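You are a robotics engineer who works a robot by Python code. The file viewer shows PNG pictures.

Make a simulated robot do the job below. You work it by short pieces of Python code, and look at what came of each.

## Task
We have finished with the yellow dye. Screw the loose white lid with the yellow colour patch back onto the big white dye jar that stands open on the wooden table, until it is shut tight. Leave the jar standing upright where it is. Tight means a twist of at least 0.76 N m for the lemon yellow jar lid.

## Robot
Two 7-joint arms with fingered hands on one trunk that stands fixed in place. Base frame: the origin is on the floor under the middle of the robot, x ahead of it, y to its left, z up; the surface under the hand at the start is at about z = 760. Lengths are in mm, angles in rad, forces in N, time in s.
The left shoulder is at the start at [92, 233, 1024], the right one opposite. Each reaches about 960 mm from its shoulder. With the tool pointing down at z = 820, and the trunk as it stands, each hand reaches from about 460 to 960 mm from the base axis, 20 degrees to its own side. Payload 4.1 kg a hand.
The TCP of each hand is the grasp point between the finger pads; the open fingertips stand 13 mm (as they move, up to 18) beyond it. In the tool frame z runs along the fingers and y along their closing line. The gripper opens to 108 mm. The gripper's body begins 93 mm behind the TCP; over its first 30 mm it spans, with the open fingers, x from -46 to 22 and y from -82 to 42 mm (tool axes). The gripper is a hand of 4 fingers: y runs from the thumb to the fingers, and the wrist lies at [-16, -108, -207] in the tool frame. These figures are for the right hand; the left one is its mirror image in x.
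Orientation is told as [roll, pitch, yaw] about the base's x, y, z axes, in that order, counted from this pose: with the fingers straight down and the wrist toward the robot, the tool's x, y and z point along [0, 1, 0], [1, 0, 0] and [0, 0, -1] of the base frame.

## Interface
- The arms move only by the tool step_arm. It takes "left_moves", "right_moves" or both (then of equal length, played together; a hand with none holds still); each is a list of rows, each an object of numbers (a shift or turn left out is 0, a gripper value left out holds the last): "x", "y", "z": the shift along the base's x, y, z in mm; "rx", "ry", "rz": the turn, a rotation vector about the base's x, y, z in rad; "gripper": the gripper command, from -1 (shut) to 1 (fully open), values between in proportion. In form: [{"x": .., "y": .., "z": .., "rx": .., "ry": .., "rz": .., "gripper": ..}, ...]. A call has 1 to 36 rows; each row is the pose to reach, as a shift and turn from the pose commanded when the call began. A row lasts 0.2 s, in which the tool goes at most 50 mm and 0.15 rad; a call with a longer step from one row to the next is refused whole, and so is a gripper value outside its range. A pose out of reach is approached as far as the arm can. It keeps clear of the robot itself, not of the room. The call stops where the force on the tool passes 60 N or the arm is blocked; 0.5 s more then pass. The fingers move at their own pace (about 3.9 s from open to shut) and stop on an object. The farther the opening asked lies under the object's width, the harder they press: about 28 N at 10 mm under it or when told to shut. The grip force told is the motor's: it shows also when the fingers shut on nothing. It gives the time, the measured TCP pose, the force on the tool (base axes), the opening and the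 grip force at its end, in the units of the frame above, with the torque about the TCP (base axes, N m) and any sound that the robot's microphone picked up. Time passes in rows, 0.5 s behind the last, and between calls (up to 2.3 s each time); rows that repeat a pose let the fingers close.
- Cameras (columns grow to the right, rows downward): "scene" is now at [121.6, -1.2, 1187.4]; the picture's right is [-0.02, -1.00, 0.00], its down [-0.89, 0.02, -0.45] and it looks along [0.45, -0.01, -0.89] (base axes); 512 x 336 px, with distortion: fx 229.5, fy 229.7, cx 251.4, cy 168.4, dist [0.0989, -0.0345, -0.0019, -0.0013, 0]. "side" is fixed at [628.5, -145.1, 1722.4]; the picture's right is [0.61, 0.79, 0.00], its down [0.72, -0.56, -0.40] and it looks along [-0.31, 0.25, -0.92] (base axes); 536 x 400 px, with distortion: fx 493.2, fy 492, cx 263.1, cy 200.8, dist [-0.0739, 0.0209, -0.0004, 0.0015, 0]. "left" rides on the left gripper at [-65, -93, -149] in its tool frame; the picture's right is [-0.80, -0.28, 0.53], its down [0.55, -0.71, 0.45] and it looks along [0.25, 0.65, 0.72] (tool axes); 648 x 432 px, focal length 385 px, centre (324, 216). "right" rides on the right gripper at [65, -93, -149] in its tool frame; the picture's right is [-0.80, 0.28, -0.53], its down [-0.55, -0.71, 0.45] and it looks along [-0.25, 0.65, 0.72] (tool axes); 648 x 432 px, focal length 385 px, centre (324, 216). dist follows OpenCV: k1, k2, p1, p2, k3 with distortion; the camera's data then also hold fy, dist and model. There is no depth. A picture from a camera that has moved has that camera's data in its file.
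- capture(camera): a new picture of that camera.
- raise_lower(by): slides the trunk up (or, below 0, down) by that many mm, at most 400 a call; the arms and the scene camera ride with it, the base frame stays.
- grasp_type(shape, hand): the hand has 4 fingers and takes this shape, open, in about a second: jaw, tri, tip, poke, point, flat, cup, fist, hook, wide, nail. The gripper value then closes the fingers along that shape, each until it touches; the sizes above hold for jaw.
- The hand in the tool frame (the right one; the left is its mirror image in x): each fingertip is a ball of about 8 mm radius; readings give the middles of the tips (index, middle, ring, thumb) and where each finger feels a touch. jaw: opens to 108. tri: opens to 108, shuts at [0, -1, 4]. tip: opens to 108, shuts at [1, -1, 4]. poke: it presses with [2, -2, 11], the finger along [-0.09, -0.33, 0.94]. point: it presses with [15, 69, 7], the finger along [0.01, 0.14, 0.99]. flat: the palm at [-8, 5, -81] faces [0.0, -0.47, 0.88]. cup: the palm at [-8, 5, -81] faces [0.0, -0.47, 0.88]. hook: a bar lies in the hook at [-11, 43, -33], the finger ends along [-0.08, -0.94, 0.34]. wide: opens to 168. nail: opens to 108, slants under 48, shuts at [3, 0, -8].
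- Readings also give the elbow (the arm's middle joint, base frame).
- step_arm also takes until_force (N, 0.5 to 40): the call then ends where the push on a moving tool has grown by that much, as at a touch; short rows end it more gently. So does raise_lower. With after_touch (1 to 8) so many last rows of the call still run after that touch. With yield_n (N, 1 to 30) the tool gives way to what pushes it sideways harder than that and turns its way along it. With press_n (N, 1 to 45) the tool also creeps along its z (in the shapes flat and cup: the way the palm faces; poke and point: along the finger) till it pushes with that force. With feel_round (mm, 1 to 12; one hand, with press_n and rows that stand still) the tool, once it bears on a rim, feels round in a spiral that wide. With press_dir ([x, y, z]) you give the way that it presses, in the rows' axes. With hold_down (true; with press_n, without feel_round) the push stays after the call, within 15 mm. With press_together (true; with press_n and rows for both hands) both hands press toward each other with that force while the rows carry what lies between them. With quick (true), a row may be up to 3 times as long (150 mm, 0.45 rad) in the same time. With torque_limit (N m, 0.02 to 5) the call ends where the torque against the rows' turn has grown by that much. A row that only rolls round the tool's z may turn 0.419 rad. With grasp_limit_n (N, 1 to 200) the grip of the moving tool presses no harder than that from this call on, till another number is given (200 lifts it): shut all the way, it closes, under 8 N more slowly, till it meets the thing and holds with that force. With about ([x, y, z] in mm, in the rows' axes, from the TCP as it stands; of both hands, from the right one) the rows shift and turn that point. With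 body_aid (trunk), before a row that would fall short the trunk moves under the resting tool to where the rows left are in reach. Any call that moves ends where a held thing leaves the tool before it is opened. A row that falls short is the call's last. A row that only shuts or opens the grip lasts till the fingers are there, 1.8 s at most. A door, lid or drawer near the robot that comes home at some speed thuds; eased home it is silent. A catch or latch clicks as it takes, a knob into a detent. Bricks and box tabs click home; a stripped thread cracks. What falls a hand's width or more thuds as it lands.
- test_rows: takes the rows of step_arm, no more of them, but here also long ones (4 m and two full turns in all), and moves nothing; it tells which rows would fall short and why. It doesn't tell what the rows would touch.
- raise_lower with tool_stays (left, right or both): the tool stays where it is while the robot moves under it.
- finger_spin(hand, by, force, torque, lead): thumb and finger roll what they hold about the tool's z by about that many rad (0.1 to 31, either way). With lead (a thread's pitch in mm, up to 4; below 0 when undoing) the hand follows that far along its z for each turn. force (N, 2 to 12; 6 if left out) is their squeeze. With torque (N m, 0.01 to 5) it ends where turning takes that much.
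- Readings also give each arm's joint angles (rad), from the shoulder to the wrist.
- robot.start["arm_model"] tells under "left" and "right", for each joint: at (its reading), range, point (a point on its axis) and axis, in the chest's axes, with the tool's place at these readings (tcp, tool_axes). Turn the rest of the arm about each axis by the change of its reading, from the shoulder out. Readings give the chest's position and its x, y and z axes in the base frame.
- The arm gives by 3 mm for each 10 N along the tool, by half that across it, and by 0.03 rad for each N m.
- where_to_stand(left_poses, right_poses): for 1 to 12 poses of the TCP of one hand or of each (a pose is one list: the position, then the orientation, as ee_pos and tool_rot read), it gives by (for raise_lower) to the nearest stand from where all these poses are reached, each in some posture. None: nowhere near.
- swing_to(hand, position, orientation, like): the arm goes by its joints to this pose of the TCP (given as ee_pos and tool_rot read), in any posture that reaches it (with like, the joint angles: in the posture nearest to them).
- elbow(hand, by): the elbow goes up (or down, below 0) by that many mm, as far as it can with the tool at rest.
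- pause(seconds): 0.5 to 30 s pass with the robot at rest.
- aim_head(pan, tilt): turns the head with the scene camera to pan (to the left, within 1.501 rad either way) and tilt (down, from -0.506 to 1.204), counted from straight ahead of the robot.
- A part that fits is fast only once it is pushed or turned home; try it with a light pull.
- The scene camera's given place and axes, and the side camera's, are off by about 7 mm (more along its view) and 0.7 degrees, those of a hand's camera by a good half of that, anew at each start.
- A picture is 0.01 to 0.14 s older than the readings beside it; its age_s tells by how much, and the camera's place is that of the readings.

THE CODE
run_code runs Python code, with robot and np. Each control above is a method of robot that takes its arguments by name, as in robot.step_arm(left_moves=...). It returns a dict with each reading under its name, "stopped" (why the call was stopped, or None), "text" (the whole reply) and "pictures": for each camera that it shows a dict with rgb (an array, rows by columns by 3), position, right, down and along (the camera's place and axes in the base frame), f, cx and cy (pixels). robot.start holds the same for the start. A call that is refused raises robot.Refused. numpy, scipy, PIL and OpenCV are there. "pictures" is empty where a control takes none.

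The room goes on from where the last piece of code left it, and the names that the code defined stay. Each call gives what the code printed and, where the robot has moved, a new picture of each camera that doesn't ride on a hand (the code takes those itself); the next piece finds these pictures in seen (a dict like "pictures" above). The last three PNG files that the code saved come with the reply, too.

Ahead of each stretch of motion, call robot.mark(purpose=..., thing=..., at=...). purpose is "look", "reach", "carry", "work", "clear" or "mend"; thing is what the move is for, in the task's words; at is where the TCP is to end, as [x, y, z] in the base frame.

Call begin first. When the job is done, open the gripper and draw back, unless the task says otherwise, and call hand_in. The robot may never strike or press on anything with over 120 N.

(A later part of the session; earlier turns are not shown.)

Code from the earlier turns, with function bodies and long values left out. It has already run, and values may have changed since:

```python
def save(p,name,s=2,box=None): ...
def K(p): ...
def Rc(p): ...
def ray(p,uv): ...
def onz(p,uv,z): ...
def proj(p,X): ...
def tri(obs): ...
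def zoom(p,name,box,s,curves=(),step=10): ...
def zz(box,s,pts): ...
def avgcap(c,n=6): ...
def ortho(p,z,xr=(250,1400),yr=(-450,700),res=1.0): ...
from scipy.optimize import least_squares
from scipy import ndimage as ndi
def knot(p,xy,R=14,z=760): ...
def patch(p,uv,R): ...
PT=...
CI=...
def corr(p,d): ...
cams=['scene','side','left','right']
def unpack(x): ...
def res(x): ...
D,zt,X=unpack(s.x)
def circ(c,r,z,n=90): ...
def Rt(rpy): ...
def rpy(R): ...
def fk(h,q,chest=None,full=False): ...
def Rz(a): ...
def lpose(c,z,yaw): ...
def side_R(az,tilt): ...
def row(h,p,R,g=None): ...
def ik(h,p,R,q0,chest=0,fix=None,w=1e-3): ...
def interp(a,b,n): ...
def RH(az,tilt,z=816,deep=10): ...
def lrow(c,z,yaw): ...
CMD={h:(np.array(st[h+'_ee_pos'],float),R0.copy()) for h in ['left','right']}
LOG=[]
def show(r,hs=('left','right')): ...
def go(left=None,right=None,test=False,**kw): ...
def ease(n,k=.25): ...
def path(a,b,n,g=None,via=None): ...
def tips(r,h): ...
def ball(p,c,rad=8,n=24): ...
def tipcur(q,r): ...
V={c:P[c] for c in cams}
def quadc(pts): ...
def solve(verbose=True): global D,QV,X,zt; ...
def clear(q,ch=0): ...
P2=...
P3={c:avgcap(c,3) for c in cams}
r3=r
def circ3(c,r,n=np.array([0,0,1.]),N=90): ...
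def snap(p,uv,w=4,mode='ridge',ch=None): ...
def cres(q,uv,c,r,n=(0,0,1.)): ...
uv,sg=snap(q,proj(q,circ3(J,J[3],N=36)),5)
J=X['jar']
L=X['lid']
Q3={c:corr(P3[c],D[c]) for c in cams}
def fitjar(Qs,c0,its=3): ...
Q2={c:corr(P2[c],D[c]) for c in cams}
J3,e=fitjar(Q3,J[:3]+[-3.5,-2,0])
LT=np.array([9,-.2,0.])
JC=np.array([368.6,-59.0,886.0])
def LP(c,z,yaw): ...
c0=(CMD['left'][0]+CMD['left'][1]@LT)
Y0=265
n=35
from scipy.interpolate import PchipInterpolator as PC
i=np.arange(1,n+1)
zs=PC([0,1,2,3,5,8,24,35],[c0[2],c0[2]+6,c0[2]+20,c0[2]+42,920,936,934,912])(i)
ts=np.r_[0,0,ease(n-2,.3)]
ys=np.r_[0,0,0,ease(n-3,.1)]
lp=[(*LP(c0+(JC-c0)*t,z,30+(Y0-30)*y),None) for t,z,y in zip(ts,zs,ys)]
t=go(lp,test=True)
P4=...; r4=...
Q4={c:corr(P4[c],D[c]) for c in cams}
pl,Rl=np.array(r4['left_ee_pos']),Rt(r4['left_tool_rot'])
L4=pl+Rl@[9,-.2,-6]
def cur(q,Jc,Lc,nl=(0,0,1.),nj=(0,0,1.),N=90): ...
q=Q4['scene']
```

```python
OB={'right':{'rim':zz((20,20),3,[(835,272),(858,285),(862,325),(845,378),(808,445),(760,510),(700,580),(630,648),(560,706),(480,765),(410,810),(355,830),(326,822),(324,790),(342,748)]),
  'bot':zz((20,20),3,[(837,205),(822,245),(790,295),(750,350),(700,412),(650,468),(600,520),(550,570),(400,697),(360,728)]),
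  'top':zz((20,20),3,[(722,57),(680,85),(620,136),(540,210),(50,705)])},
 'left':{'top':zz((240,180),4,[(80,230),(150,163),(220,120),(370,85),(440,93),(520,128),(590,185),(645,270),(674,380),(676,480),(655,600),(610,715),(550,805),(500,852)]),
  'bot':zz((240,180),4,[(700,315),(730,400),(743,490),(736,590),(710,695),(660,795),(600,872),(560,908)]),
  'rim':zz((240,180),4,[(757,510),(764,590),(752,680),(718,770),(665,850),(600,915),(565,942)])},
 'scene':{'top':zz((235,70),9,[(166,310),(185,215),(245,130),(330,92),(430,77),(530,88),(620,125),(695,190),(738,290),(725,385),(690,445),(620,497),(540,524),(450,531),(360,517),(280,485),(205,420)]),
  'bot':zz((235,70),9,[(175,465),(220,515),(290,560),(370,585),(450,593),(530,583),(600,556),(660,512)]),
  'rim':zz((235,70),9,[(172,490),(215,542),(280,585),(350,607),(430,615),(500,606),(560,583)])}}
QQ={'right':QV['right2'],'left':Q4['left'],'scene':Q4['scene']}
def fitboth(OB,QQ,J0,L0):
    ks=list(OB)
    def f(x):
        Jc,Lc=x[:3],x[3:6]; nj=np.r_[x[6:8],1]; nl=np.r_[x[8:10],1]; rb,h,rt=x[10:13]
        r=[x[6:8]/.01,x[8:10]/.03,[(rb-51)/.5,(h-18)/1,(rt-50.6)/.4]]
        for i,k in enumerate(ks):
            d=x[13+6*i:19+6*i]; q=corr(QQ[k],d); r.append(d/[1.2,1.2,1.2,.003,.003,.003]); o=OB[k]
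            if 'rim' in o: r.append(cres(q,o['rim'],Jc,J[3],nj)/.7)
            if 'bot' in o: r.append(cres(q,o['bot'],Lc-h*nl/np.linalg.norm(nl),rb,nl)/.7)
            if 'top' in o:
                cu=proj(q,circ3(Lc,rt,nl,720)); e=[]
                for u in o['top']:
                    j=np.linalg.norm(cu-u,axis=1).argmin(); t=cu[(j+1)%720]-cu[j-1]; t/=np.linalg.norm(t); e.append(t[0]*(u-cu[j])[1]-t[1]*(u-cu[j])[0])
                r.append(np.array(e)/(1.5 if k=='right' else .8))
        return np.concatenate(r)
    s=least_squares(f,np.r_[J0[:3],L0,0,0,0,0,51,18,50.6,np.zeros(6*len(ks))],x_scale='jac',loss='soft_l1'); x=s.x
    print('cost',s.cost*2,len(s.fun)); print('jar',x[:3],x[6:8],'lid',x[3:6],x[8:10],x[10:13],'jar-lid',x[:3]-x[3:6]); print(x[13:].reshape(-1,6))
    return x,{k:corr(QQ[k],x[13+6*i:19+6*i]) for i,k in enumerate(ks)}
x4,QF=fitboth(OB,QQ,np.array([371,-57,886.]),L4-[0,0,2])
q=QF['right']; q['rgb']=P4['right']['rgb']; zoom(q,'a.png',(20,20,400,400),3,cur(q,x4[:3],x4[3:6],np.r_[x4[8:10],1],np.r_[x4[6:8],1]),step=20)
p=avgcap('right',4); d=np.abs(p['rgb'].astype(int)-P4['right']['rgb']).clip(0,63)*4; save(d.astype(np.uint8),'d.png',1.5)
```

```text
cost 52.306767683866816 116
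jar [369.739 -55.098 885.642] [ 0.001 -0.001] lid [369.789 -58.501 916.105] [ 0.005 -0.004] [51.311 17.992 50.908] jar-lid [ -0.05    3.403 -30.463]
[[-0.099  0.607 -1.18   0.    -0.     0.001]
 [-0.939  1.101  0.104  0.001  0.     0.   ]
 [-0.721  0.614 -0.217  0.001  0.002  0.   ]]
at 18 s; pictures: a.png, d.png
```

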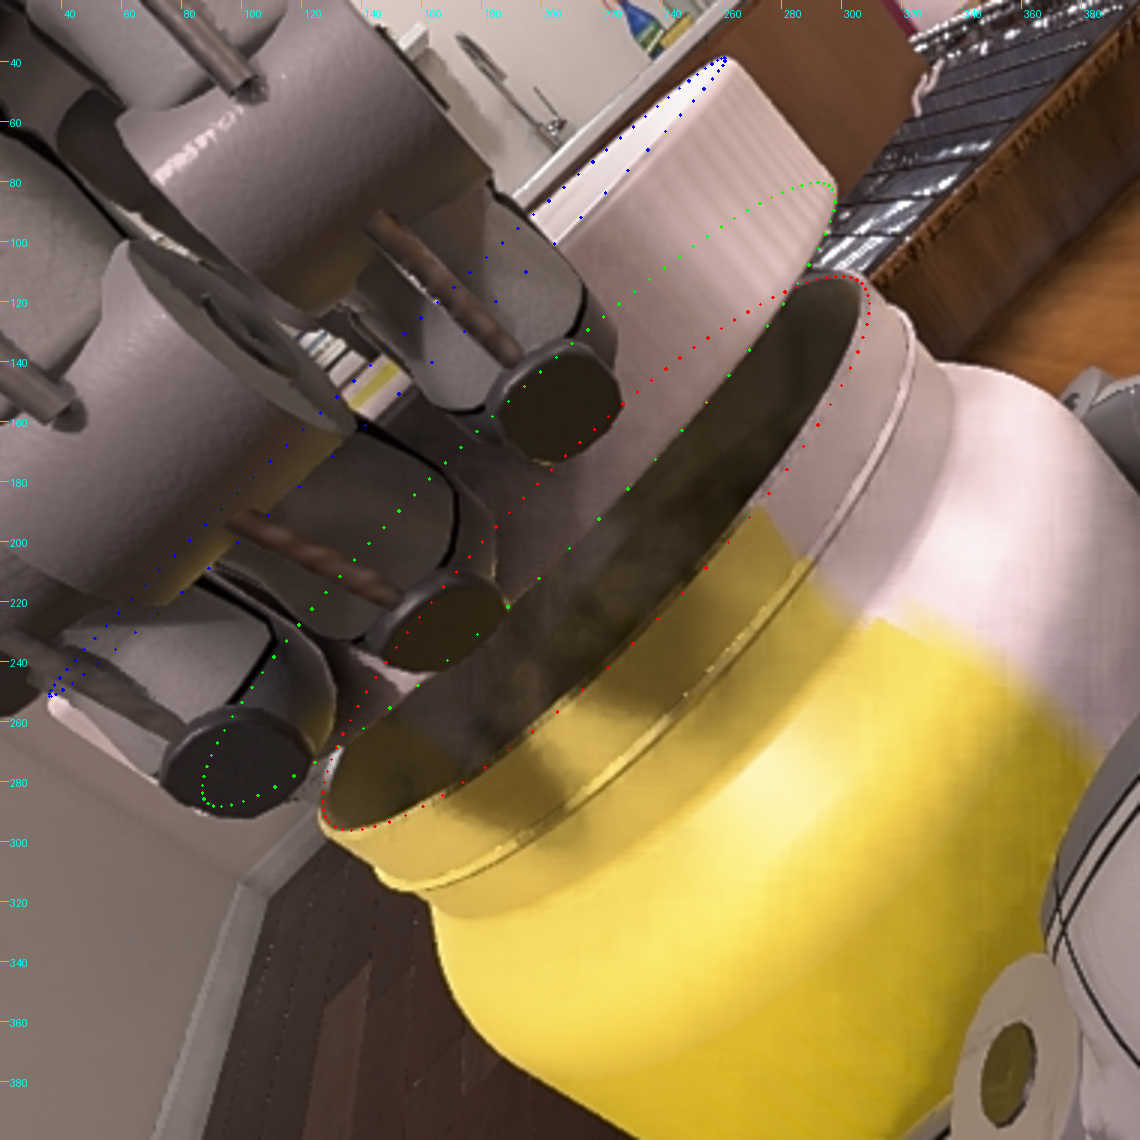

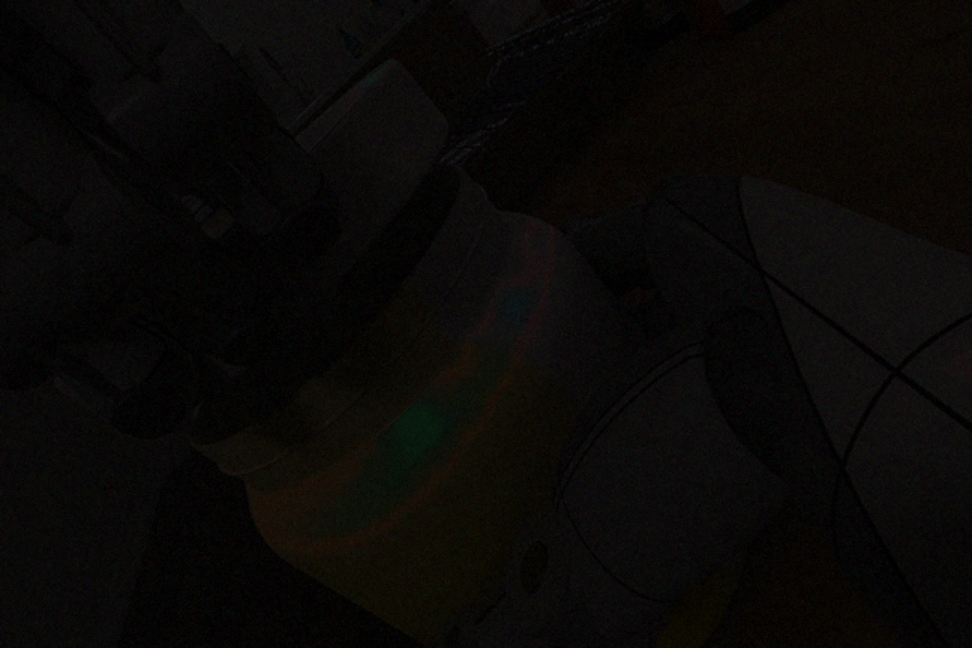

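```python
p0,Rr=CMD['left']
lp=[(p0+[0,3.4,-dz],Rr,None) for dz in (4,9,14,19,24,28,31)]
robot.mark(purpose='carry',thing='white lid, set level on the neck of the big white dye jar',at=[float(v) for v in p0+[0,3.4,-25]])
r=go(lp,until_force=4); show(r)
P5={c:avgcap(c,3) for c in cams}; r5=r
save(P5['left'],'l.png'); save(P5['right'],'r.png')
```

```text
t 19.4 stopped: stopped in row 7 (left hand): the force on the tool changed by as much as was asked; the commanded pose now lies on the row's line, as far along as the tool got
   left_ee_pos: [358.2, -54.1, 892.4]
   left_tool_rot: [-0.003, -0.003, -1.662]
   left_ft_force: [-0.6, -0.4, -0.6]
   left_ft_torque: [-0.14, 0.06, 0.0]
   left_grip_width: 96.4
   left_finger_force: 28.3
   left_shape: wide
   left_fingertips: [[-8.7, 51.0, 5.5], [9.0, 54.8, 3.8], [26.7, 53.5, 1.0], [6.8, -56.6, 2.4]]
   left_touch: [[-7.4, 46.9, 3.3], [9.6, 50.4, 4.0], [25.1, 48.8, 1.4], [6.6, -52.4, -0.1]]
   left_joint angles: [2.316, 0.815, -2.196, 2.292, -0.195, 0.173, 2.039]
   left_elbow: [353.5, 322.0, 1300.8]
   right_ee_pos: [367.5, -55.4, 815.5]
   right_tool_rot: [1.297, -0.001, 0.73]
   right_ft_force: [1.3, -0.4, 0.2]
   right_ft_torque: [0.14, 0.01, 0.03]
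   right_grip_width: 107.0
   right_finger_force: 28.6
   right_shape: wide
   right_fingertips: [[9.3, 64.0, 0.8], [-8.9, 62.3, 4.0], [-26.4, 63.2, -0.2], [-6.7, -61.6, 1.9]]
   right_touch: [[10.8, 54.6, -27.7], [-9.3, 57.8, 3.0], [-27.4, 57.3, 1.0], [-4.4, -51.7, -21.0]]
   right_joint angles: [0.22, 0.757, -0.286, 2.416, 1.806, -1.021, 0.717]
   right_elbow: [180.8, -487.6, 736.1]
   left joints allow a turn about the tool's z of: [6.109, -0.873]
   chest position: [3.6, -0.9, 1004.4]
   stopped in row 7 (left hand): the force on the tool changed by as much as was asked; the commanded pose now lies on the row's line, as far along as the tool got
at 19 s; pictures: scene, side, l.png, r.png
```

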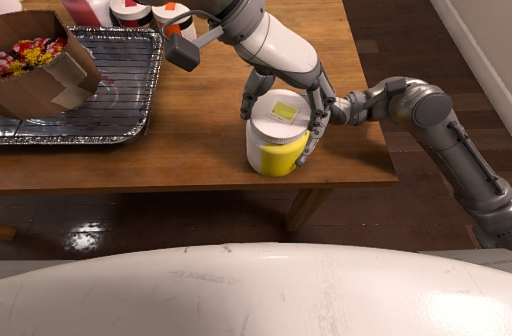

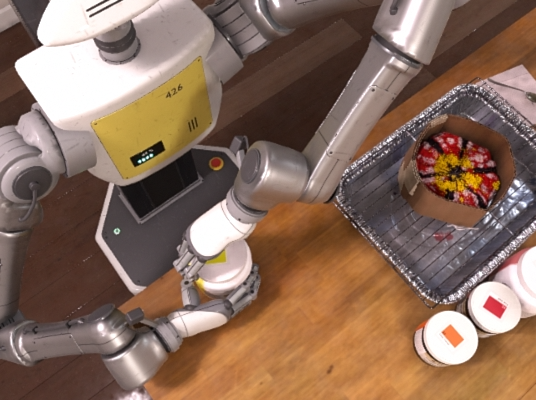

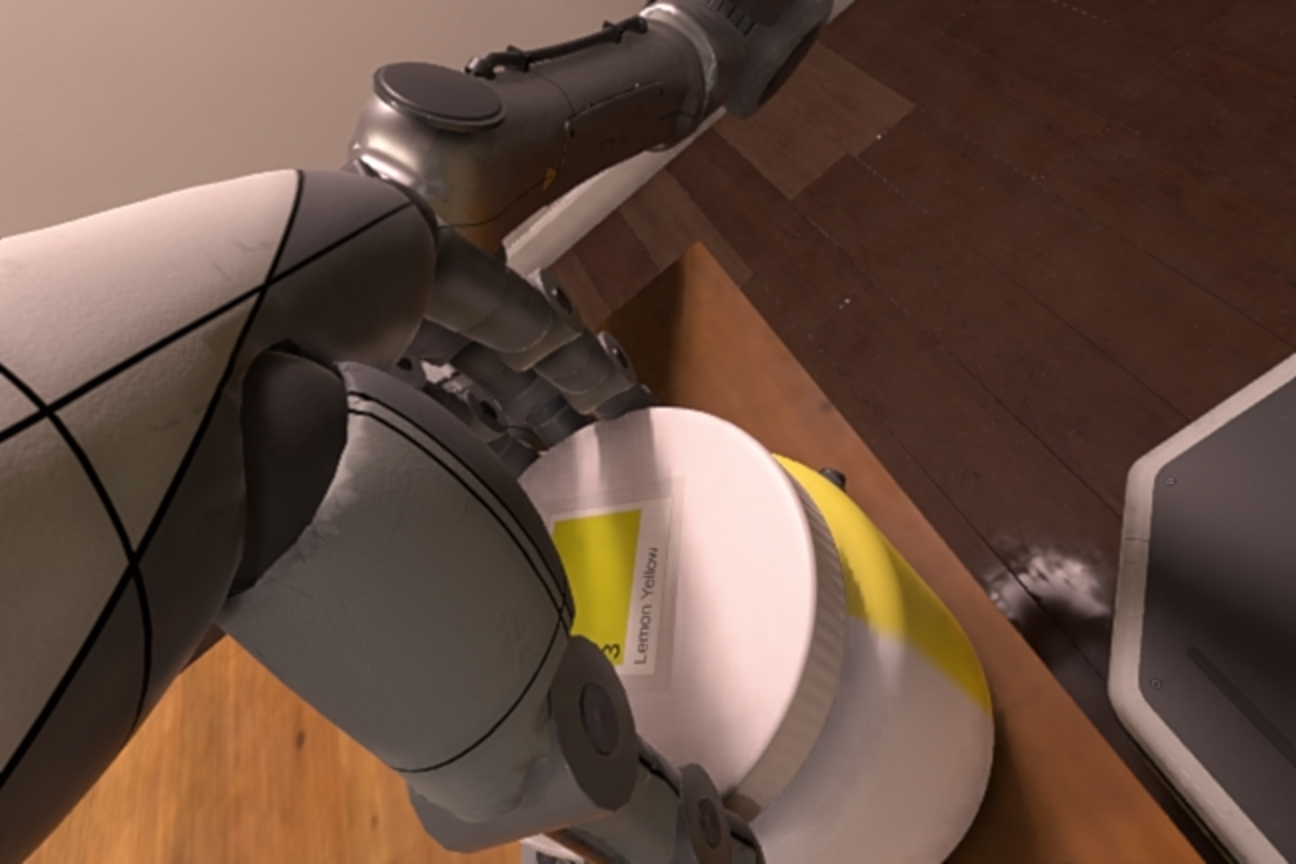

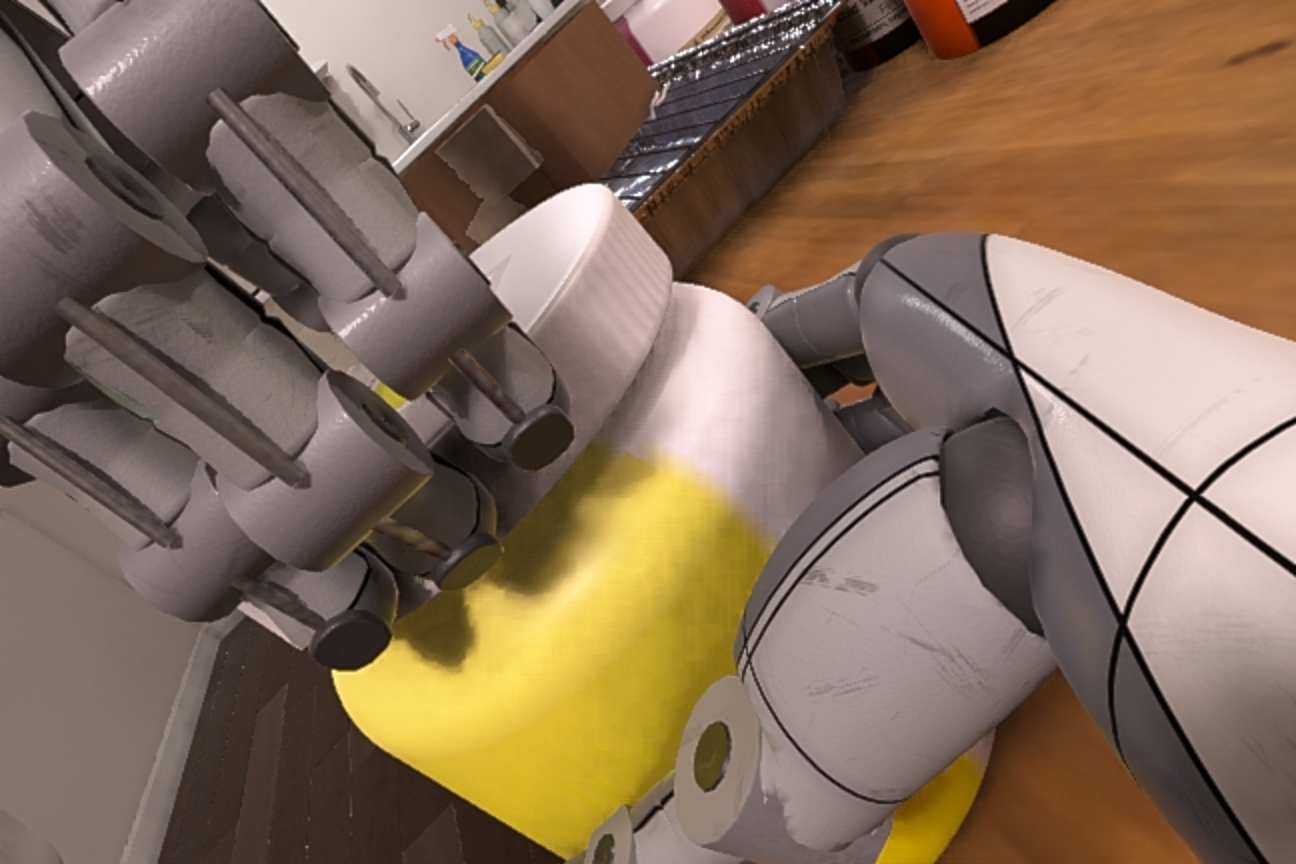

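```python
q=dict(QF['right']); q['rgb']=P5['right']['rgb']
bot=zz((0,0),2,[(672,275),(668,305),(652,345),(630,383),(600,427),(560,477),(520,522),(420,605)])
top=zz((0,0),2,[(480,247),(520,215),(560,192),(595,183),(611,205),(595,243),(565,285),(535,323)])
s=least_squares(lambda x:np.r_[cres(q,bot,x[:3]-18*np.r_[x[3:],1],51.3,np.r_[x[3:],1]),cres(q,top,x[:3],50.9,np.r_[x[3:],1]),(x[:2]-x4[:2])/1.5],[370,-55,893,0,0]); print(s.x,s.fun)
zoom(q,'a.png',(80,60,400,400),3,cur(q,x4[:3],s.x[:3],np.r_[s.x[3:],1]),step=20)
ab=Rt(r5['left_tool_rot'])@np.array([8.9,-.7,0]); ab[2]=0
def trows(angs,ab):
    return [dict(zip('xyz',map(float,ab-Rz(a)@ab)),rz=float(a)) for a in angs]
print(robot.test_rows(left_moves=trows(-np.arange(1,37)*np.radians(10),ab))['text'])
```

```text
[370.069 -53.968 892.894   0.     -0.004] [-0.018 -0.618 -0.902 -1.177 -0.947 -0.472  0.643  0.939 -0.534  0.603  0.393 -0.168  1.693  1.438  0.117 -0.289  0.22   0.753]
left hand would fall short: row 36 (row 36: joint 7 at its end (1 is at the shoulder); short by 1.0 mm and 0.07 rad; another posture of the arm reaches the last pose; with body_aid the robot looks for a place from which the rows are in reach)
left fingertips at the last pose, as now bent (base frame): [[346.0, -104.0, 886.0], [363.0, -110.0, 887.0], [381.0, -110.0, 890.0], [371.0, 2.0, 889.0]]
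at 19 s; pictures: scene, side, a.png
```

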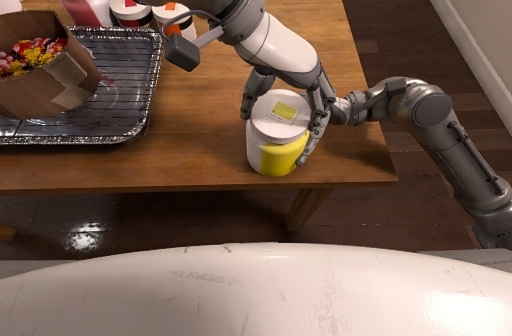

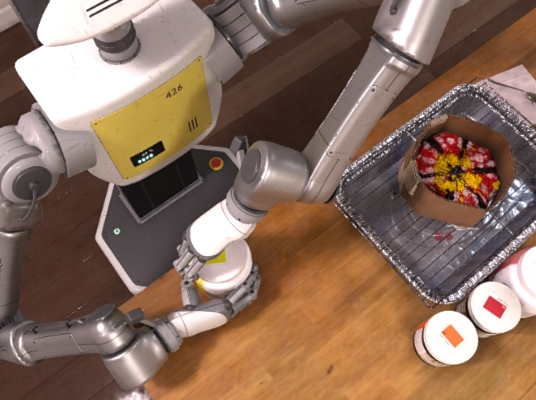

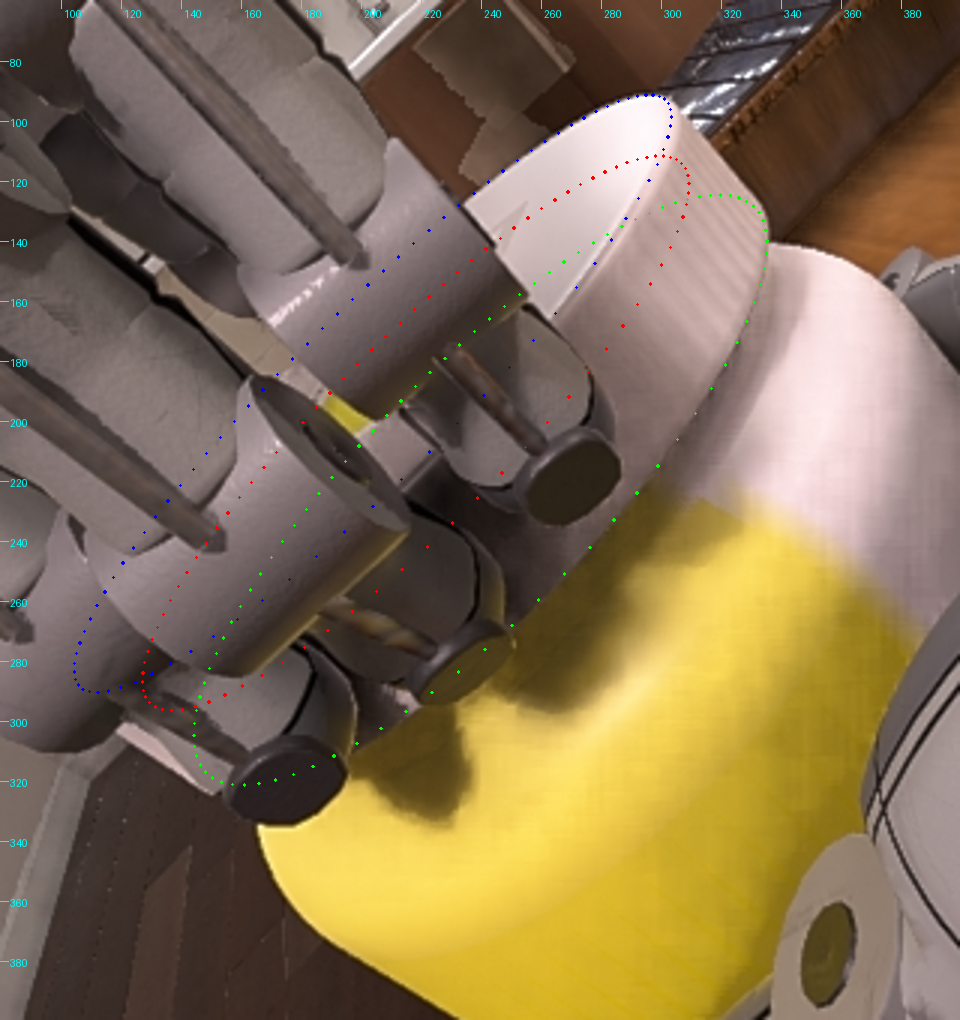

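```python
LT=np.array([8.9,-.7,0])
def turn(r,angs,**kw):
    ab=Rt(r['left_tool_rot'])@LT; ab[2]=0
    at=np.array(r['left_ee_pos'])+ab-Rz(angs[-1])@ab
    robot.mark(purpose='work',thing='screw the white lid clockwise onto the big white dye jar',at=[float(v) for v in at])
    r=robot.step_arm(left_moves=[dict(rz=float(a)) for a in angs],about=[float(v) for v in ab],**kw); LOG.append(r)
    CMD['left']=(np.array(r['left_ee_pos'],float),Rt(r['left_tool_rot']))
    show(r); print('yaw',np.degrees(r['left_tool_rot'][2]),'centre',CMD['left'][0]+CMD['left'][1]@LT)
    return r
r=r6=turn(r5,-np.pi*ease(25,.1),press_n=5,torque_limit=0.4)
P6={c:avgcap(c,2) for c in ['left','right']}
save(P6['left'],'l.png',1.5); save(P6['right'],'r.png')
```

```text
t 24.9 stopped: None
   left_ee_pos: [378.1, -55.7, 889.5]
   left_tool_rot: [-0.005, -0.007, 1.488]
   left_ft_force: [7.2, 1.6, 4.2]
   left_ft_torque: [0.04, 0.0, 0.1]
   left_grip_width: 96.4
   left_finger_force: 27.5
   left_shape: wide
   left_fingertips: [[-8.7, 51.0, 5.5], [9.0, 56.0, 4.1], [26.7, 53.5, 1.0], [6.8, -56.6, 2.4]]
   left_touch: [[-6.6, 46.9, 2.2], [10.1, 50.9, 3.7], [24.2, 50.0, 1.1], [5.6, -51.5, -0.2]]
   left_joint angles: [2.114, 0.302, -1.62, 1.707, -1.061, 1.812, 0.017]
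   left_elbow: [417.5, 141.4, 1215.1]
   right_ee_pos: [367.1, -54.8, 815.2]
   right_tool_rot: [1.291, -0.002, 0.73]
   right_ft_force: [-6.9, -2.8, 2.4]
   right_ft_torque: [0.01, -0.12, -0.02]
   right_grip_width: 106.9
   right_finger_force: 27.6
   right_shape: wide
   right_fingertips: [[9.3, 64.0, 0.8], [-8.6, 62.5, 4.2], [-26.4, 63.2, -0.2], [-6.7, -61.6, 1.9]]
   right_touch: [[11.3, 54.8, -28.0], [-8.2, 58.4, 2.9], [-26.9, 57.9, 1.0], [-4.2, -52.1, -21.1]]
   right_joint angles: [0.22, 0.759, -0.288, 2.424, 1.798, -1.019, 0.724]
   right_elbow: [180.7, -493.0, 733.4]
   left joints allow a turn about the tool's z of: [2.967, -4.189]
   chest position: [3.1, -2.1, 1006.0]
yaw 85.2561199154665 centre [369.173 -55.661 889.451]
at 25 s; pictures: scene, side, l.png, r.png
```

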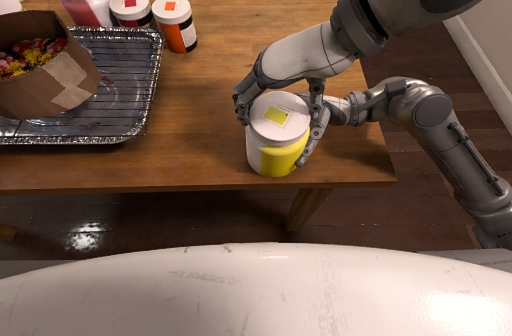

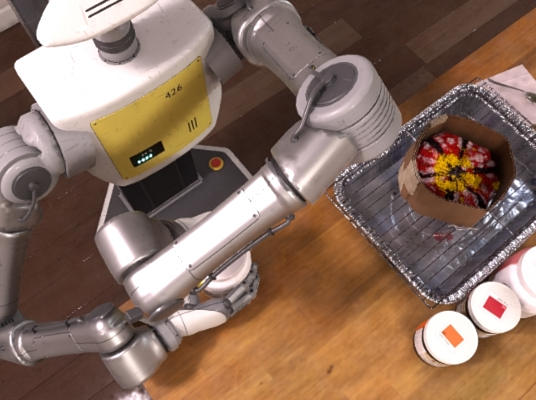

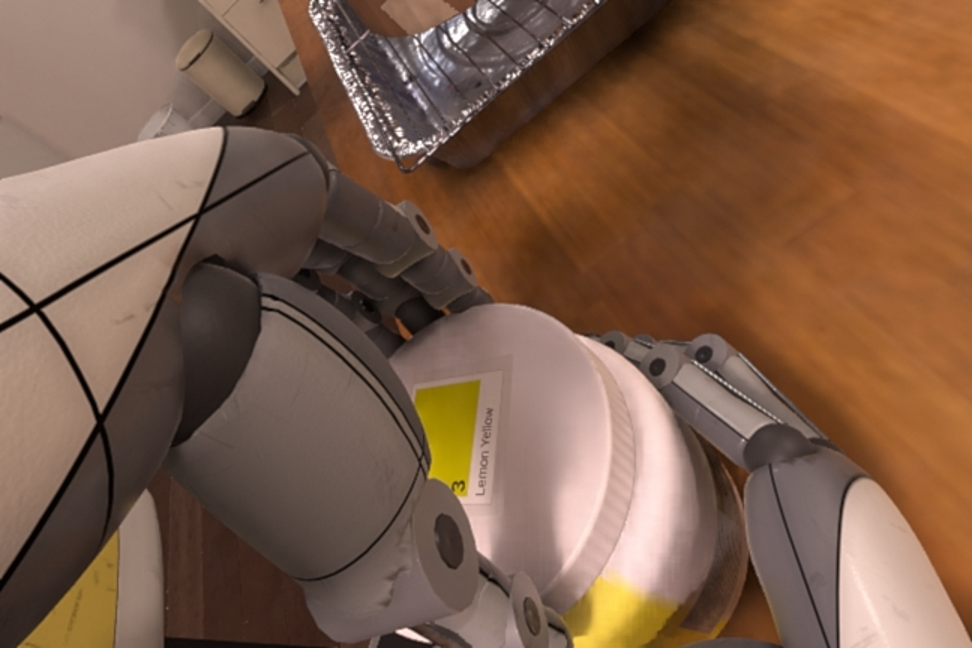

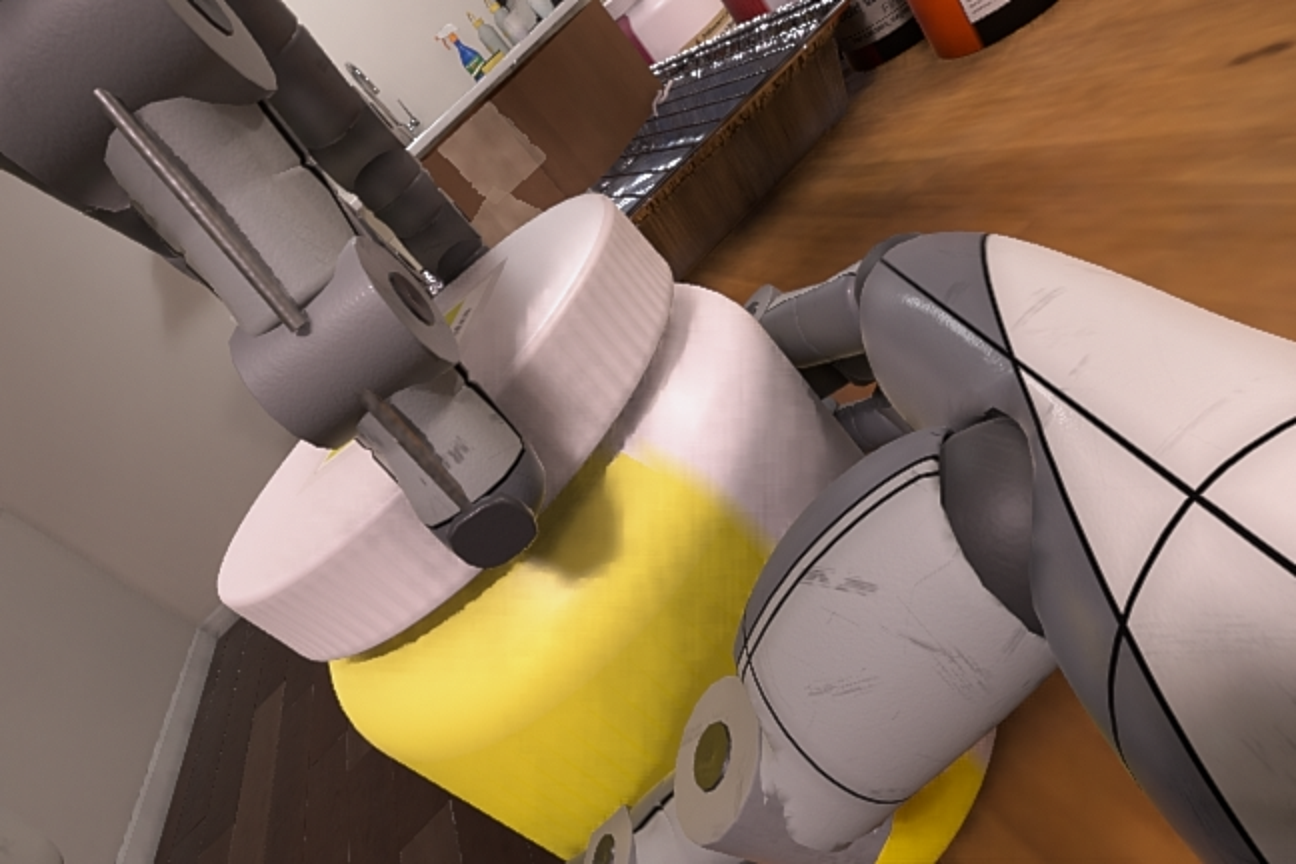

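```python
LT=np.array([9.7,-.9,0])
def turn(r,angs,shift=(0,0),**kw):
    ab=Rt(r['left_tool_rot'])@LT; ab[2]=0
    at=np.array(r['left_ee_pos'])+ab-Rz(angs[-1])@ab
    robot.mark(purpose='work',thing='screw the white lid clockwise onto the big white dye jar',at=[float(v) for v in at])
    rows=[dict(rz=float(a),x=float(shift[0]*min(1,(i+1)/3)),y=float(shift[1]*min(1,(i+1)/3))) for i,a in enumerate(angs)]
    r=robot.step_arm(left_moves=rows,about=[float(v) for v in ab],**kw); LOG.append(r)
    CMD['left']=(np.array(r['left_ee_pos'],float),Rt(r['left_tool_rot']))
    ab=CMD['left'][1]@LT/1000
    show(r); print('yaw',np.degrees(r['left_tool_rot'][2]),'centre',CMD['left'][0]+CMD['left'][1]@LT,'torque about lid axis',(np.array(r['left_ft_torque'])-np.cross(ab,r['left_ft_force']))[2])
    return r
r=r7=turn(r6,-np.radians(155)*ease(36,.04),shift=(1.7,.4),press_n=5,torque_limit=0.4)
P7={c:avgcap(c,2) for c in ['left','right']}
save(P7['left'],'l.png',1.5); save(P7['right'],'r.png')
```

```text
t 31.5 stopped: stopped in row 31 (left hand): the torque grew by the amount asked; the commanded pose is now the measured one
   left_ee_pos: [362.5, -63.1, 887.5]
   left_tool_rot: [0.004, -0.005, -0.726]
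   left_ft_force: [-0.4, 0.4, -0.9]
   left_ft_torque: [-0.04, -0.04, -0.11]
   left_grip_width: 95.7
   left_finger_force: 28.1
   left_shape: wide
   left_fingertips: [[-8.7, 51.0, 5.5], [9.0, 56.0, 4.1], [26.0, 55.6, 1.4], [6.8, -56.6, 2.4]]
   left_touch: [[-7.0, 46.3, 5.4], [9.3, 50.8, 3.6], [23.9, 50.0, 0.9], [6.4, -51.1, -0.3]]
   left_joint angles: [1.95, 0.696, -1.347, 2.297, -1.852, 1.178, -1.688]
   left_elbow: [428.8, 305.6, 1203.3]
   right_ee_pos: [369.3, -54.7, 815.3]
   right_tool_rot: [1.301, 0.005, 0.722]
   right_ft_force: [0.4, 0.5, 0.0]
   right_ft_torque: [0.0, 0.09, 0.17]
   right_grip_width: 106.9
   right_finger_force: 28.2
   right_shape: wide
   right_fingertips: [[9.3, 64.0, 0.8], [-8.6, 62.8, 3.7], [-26.4, 63.2, -0.2], [-6.7, -61.6, 1.9]]
   right_touch: [[11.4, 53.7, -27.4], [-9.1, 57.6, 2.3], [-27.3, 57.2, 0.9], [-3.9, -53.0, -21.4]]
   right_joint angles: [0.218, 0.759, -0.286, 2.419, 1.799, -1.016, 0.73]
   right_elbow: [180.7, -493.0, 733.4]
   left joints allow a turn about the tool's z of: [0.698, -6.283]
   chest position: [2.1, -1.7, 1004.1]
   stopped in row 31 (left hand): the torque grew by the amount asked; the commanded pose is now the measured one
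yaw -41.596735926497765 centre [368.266 -55.248 887.534] torque about lid axis -0.11544719896307357
at 31 s; pictures: scene, side, l.png, r.png
```

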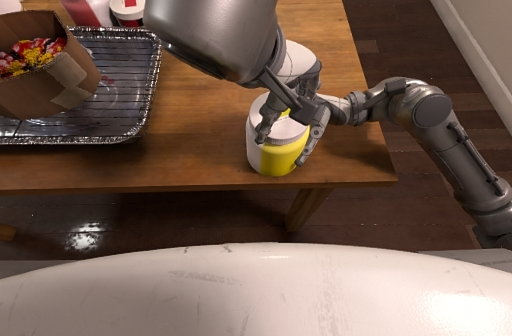

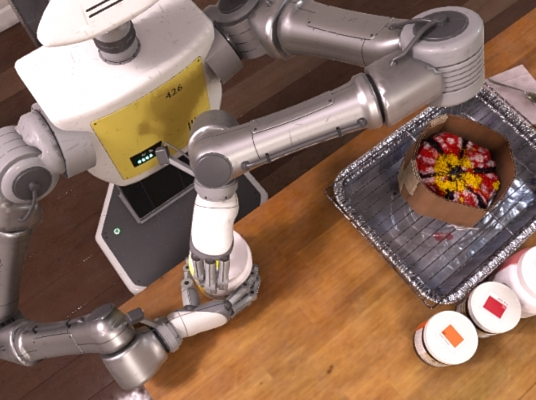

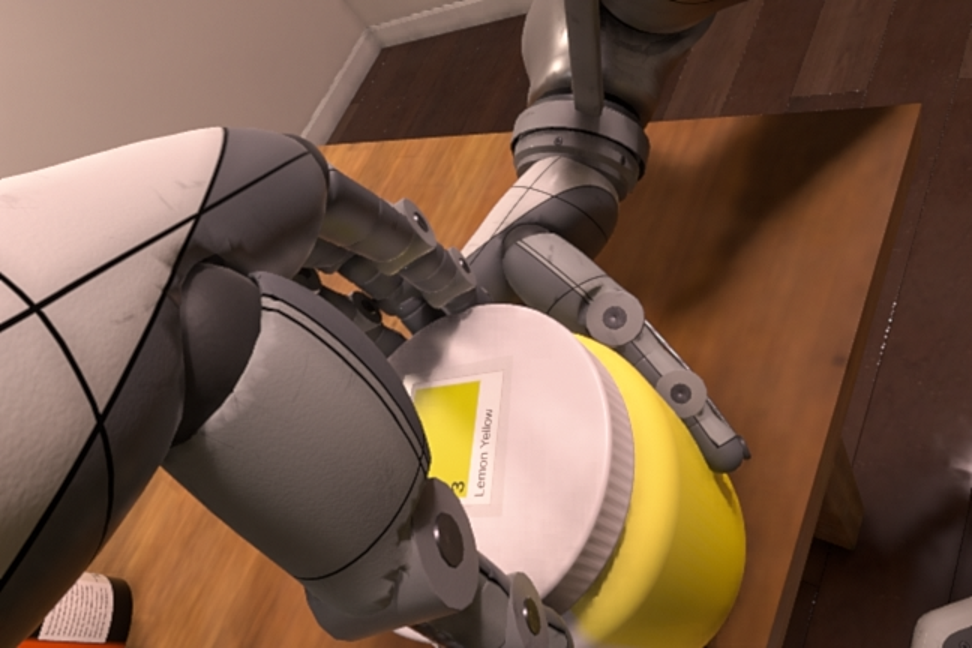

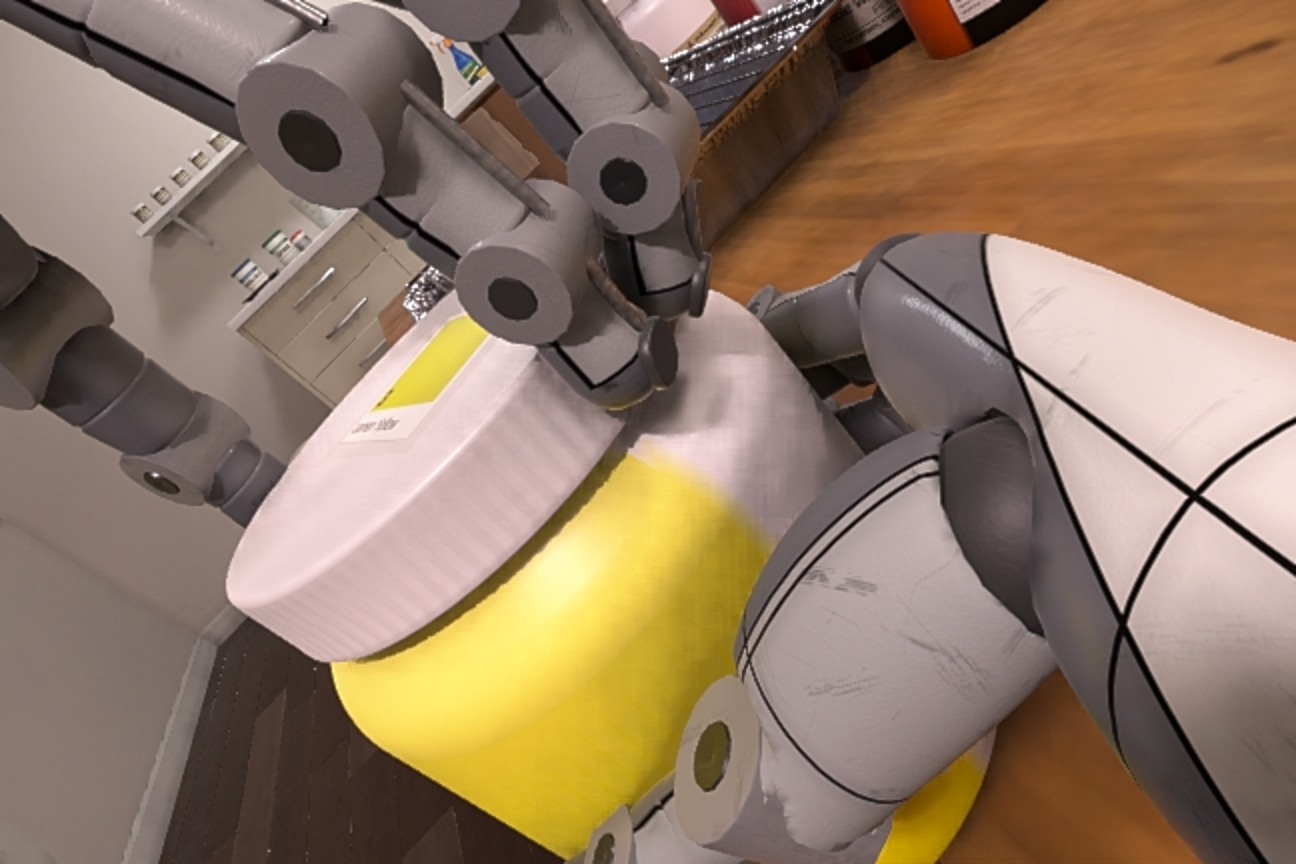

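```python
r=r8=turn(r7,-0.02*np.arange(1,8),press_n=4,torque_limit=1.15)
P8={c:avgcap(c,2) for c in ['left','right']}
save(P8['left'],'l.png',1.5); save(P8['right'],'r.png')
```

```text
t 34.2 stopped: None
   left_ee_pos: [363.0, -64.7, 887.8]
   left_tool_rot: [0.009, -0.007, -0.833]
   left_ft_force: [-0.2, -0.8, 3.4]
   left_ft_torque: [0.0, -0.03, 0.87]
   left_grip_width: 96.3
   left_finger_force: 28.1
   left_shape: wide
   left_fingertips: [[-7.9, 51.5, 4.9], [11.0, 55.9, 4.4], [28.4, 54.2, 0.7], [7.3, -56.8, 1.7]]
   left_touch: [[-5.7, 47.9, 4.4], [10.4, 51.0, 3.9], [26.5, 50.3, 1.4], [5.7, -51.3, 0.0]]
   left_joint angles: [1.923, 0.726, -1.344, 2.293, -1.843, 1.112, -1.82]
   left_elbow: [422.5, 313.9, 1201.1]
   right_ee_pos: [369.6, -54.7, 815.3]
   right_tool_rot: [1.299, 0.0, 0.694]
   right_ft_force: [1.4, 0.4, -0.1]
   right_ft_torque: [0.08, 0.09, -0.86]
   right_grip_width: 107.0
   right_finger_force: 28.1
   right_shape: wide
   right_fingertips: [[8.1, 63.7, 0.5], [-10.1, 62.4, 3.0], [-26.4, 63.2, -0.2], [-6.7, -61.6, 1.9]]
   right_touch: [[9.8, 53.6, -28.2], [-10.1, 58.1, 2.8], [-26.5, 58.6, 1.4], [-4.5, -52.1, -21.4]]
   right_joint angles: [0.201, 0.761, -0.284, 2.435, 1.768, -0.995, 0.747]
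   right_elbow: [173.7, -488.5, 734.1]
   left joints allow a turn about the tool's z of: [0.698, -6.283]
   chest position: [1.7, -1.4, 1004.2]
yaw -47.72738433439757 centre [369.571 -57.509 887.881] torque about lid axis 0.8738189846650345
at 34 s; pictures: scene, side, l.png, r.png
```

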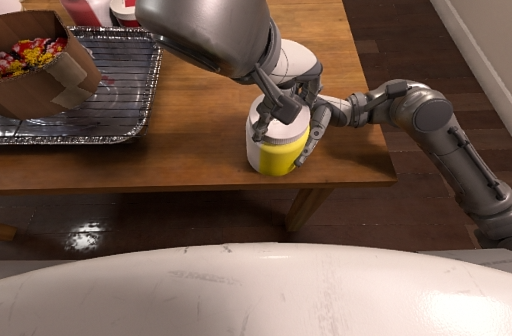

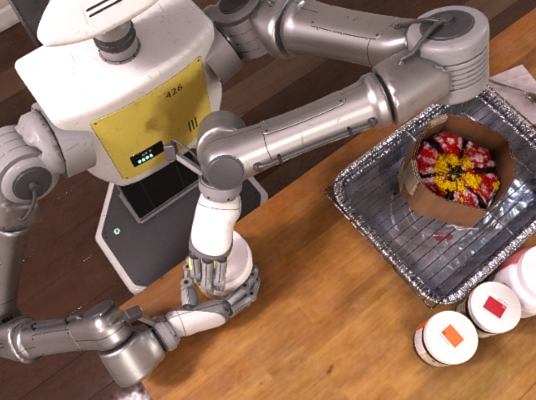

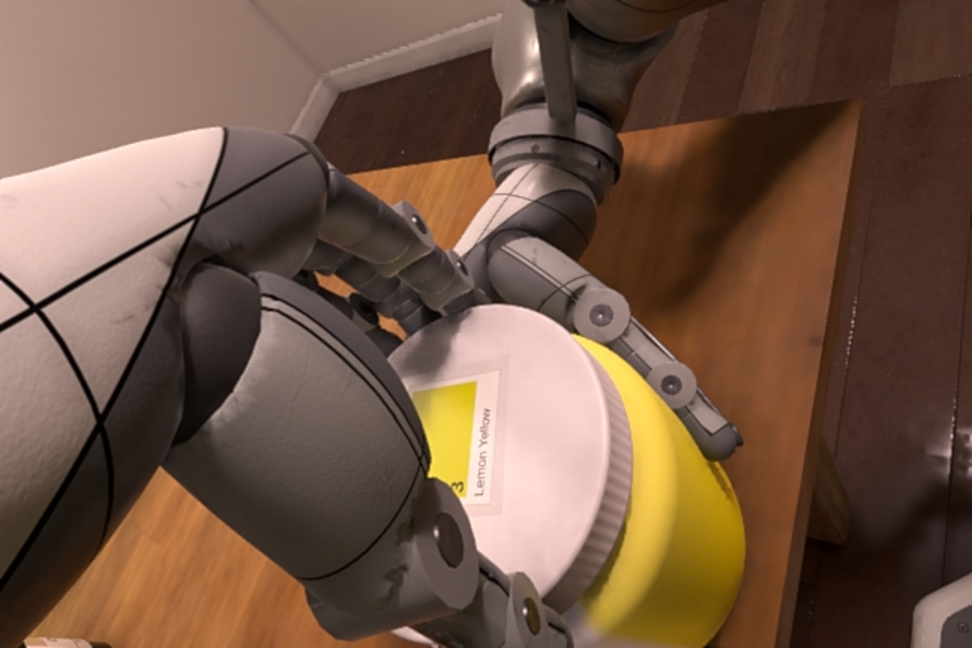

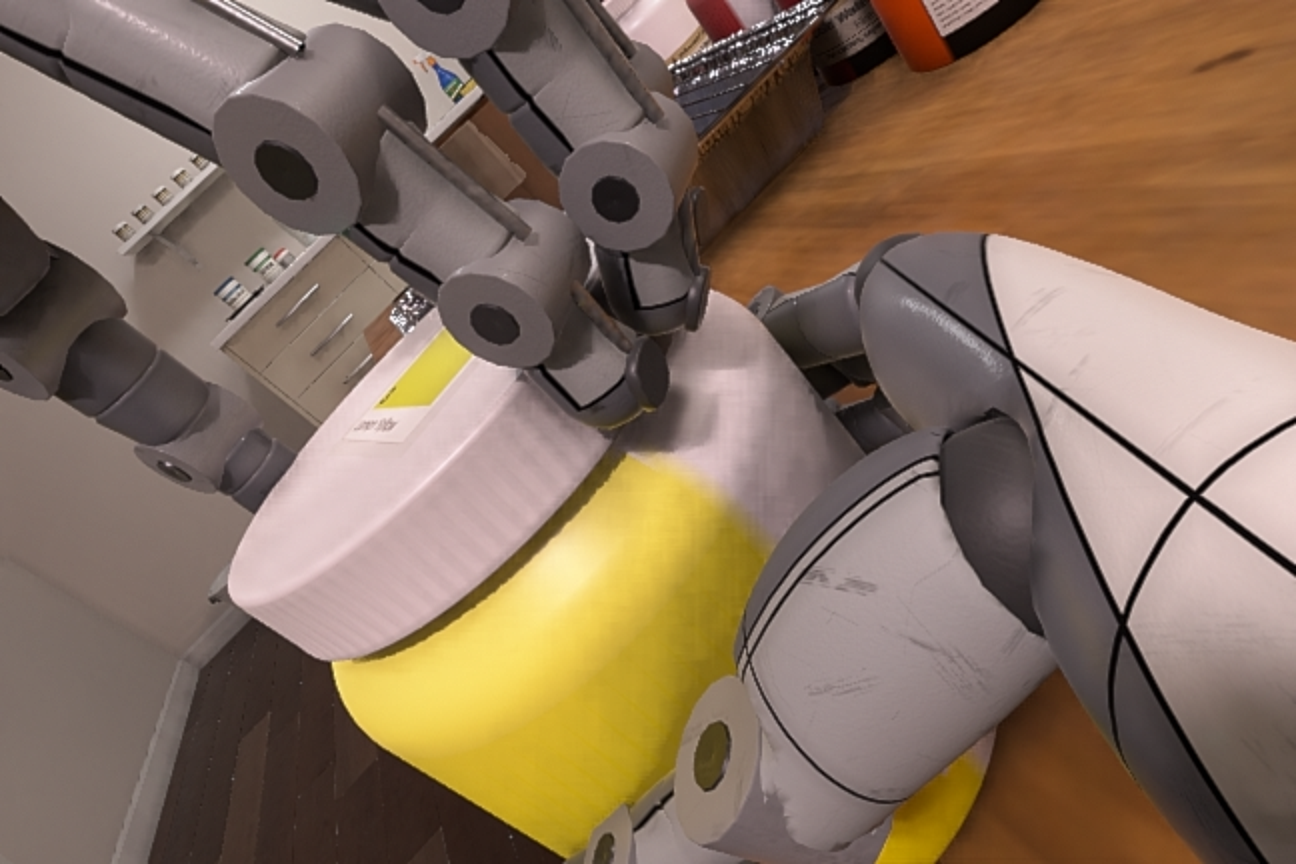

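```python
r=r9=turn(r8,[-0.015,-0.03],torque_limit=0.45)
P9={c:avgcap(c,3) for c in ['right']}
q=dict(QF['right']); q['rgb']=P7['right']['rgb']
bot=zz((0,0),2,[(325,661),(360,656),(400,637),(450,606),(500,565),(550,515),(590,468),(620,430)])
top=zz((0,0),2,[(450,295),(400,340),(350,392),(300,452),(250,522),(229,570),(230,600)])
s=least_squares(lambda x:np.r_[cres(q,bot,x[:3]-18*np.r_[x[3:],1],51.3,np.r_[x[3:],1]),cres(q,top,x[:3],50.9,np.r_[x[3:],1]),(x[:2]-x4[:2])/1.5],[370,-55,890,0,0]); print(s.x,s.fun)
save(np.hstack([p['right']['rgb'][140:340,105:345] for p in (P7,P8,P9)]),'a.png',2.5)
```

```text
t 35.1 stopped: None
   left_ee_pos: [362.8, -64.5, 887.9]
   left_tool_rot: [0.01, -0.006, -0.859]
   left_ft_force: [-1.6, 0.1, 1.2]
   left_ft_torque: [0.0, -0.01, 0.9]
   left_grip_width: 96.3
   left_finger_force: 27.6
   left_shape: wide
   left_fingertips: [[-7.9, 50.9, 5.3], [11.0, 55.9, 4.4], [28.4, 54.2, 0.7], [7.3, -56.8, 1.7]]
   left_touch: [[-5.9, 46.9, 6.0], [11.0, 51.0, 4.1], [26.1, 50.9, 0.9], [6.2, -51.5, 0.1]]
   left_joint angles: [1.916, 0.733, -1.344, 2.292, -1.838, 1.094, -1.854]
   left_elbow: [426.0, 316.6, 1197.6]
   right_ee_pos: [369.7, -54.6, 815.2]
   right_tool_rot: [1.301, 0.004, 0.691]
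   right_ft_force: [1.5, 0.6, -0.8]
   right_ft_torque: [0.01, 0.04, -0.88]
   right_grip_width: 106.8
   right_finger_force: 27.8
   right_shape: wide
   right_fingertips: [[8.3, 64.1, 0.1], [-9.5, 62.8, 4.6], [-26.4, 63.2, -0.2], [-6.7, -61.6, 1.9]]
   right_touch: [[9.4, 54.4, -28.6], [-9.4, 58.2, 2.6], [-27.3, 58.7, 0.9], [-4.0, -51.9, -21.3]]
   right_joint angles: [0.201, 0.761, -0.284, 2.436, 1.765, -0.995, 0.75]
   right_elbow: [173.7, -488.5, 734.1]
   left joints allow a turn about the tool's z of: [0.524, -6.283]
   chest position: [1.7, -1.4, 1004.2]
yaw -49.217074601737714 centre [369.556 -57.482 887.992] torque about lid axis 0.8880962692042292
[369.317 -54.782 889.487  -0.015   0.018] [ 0.337 -0.441 -0.897 -0.018  0.214  0.054 -0.194  0.366 -0.578  0.325  0.511  0.147  0.224 -1.032  0.716 -0.281  0.211]
at 35 s; pictures: scene, side, a.png
```

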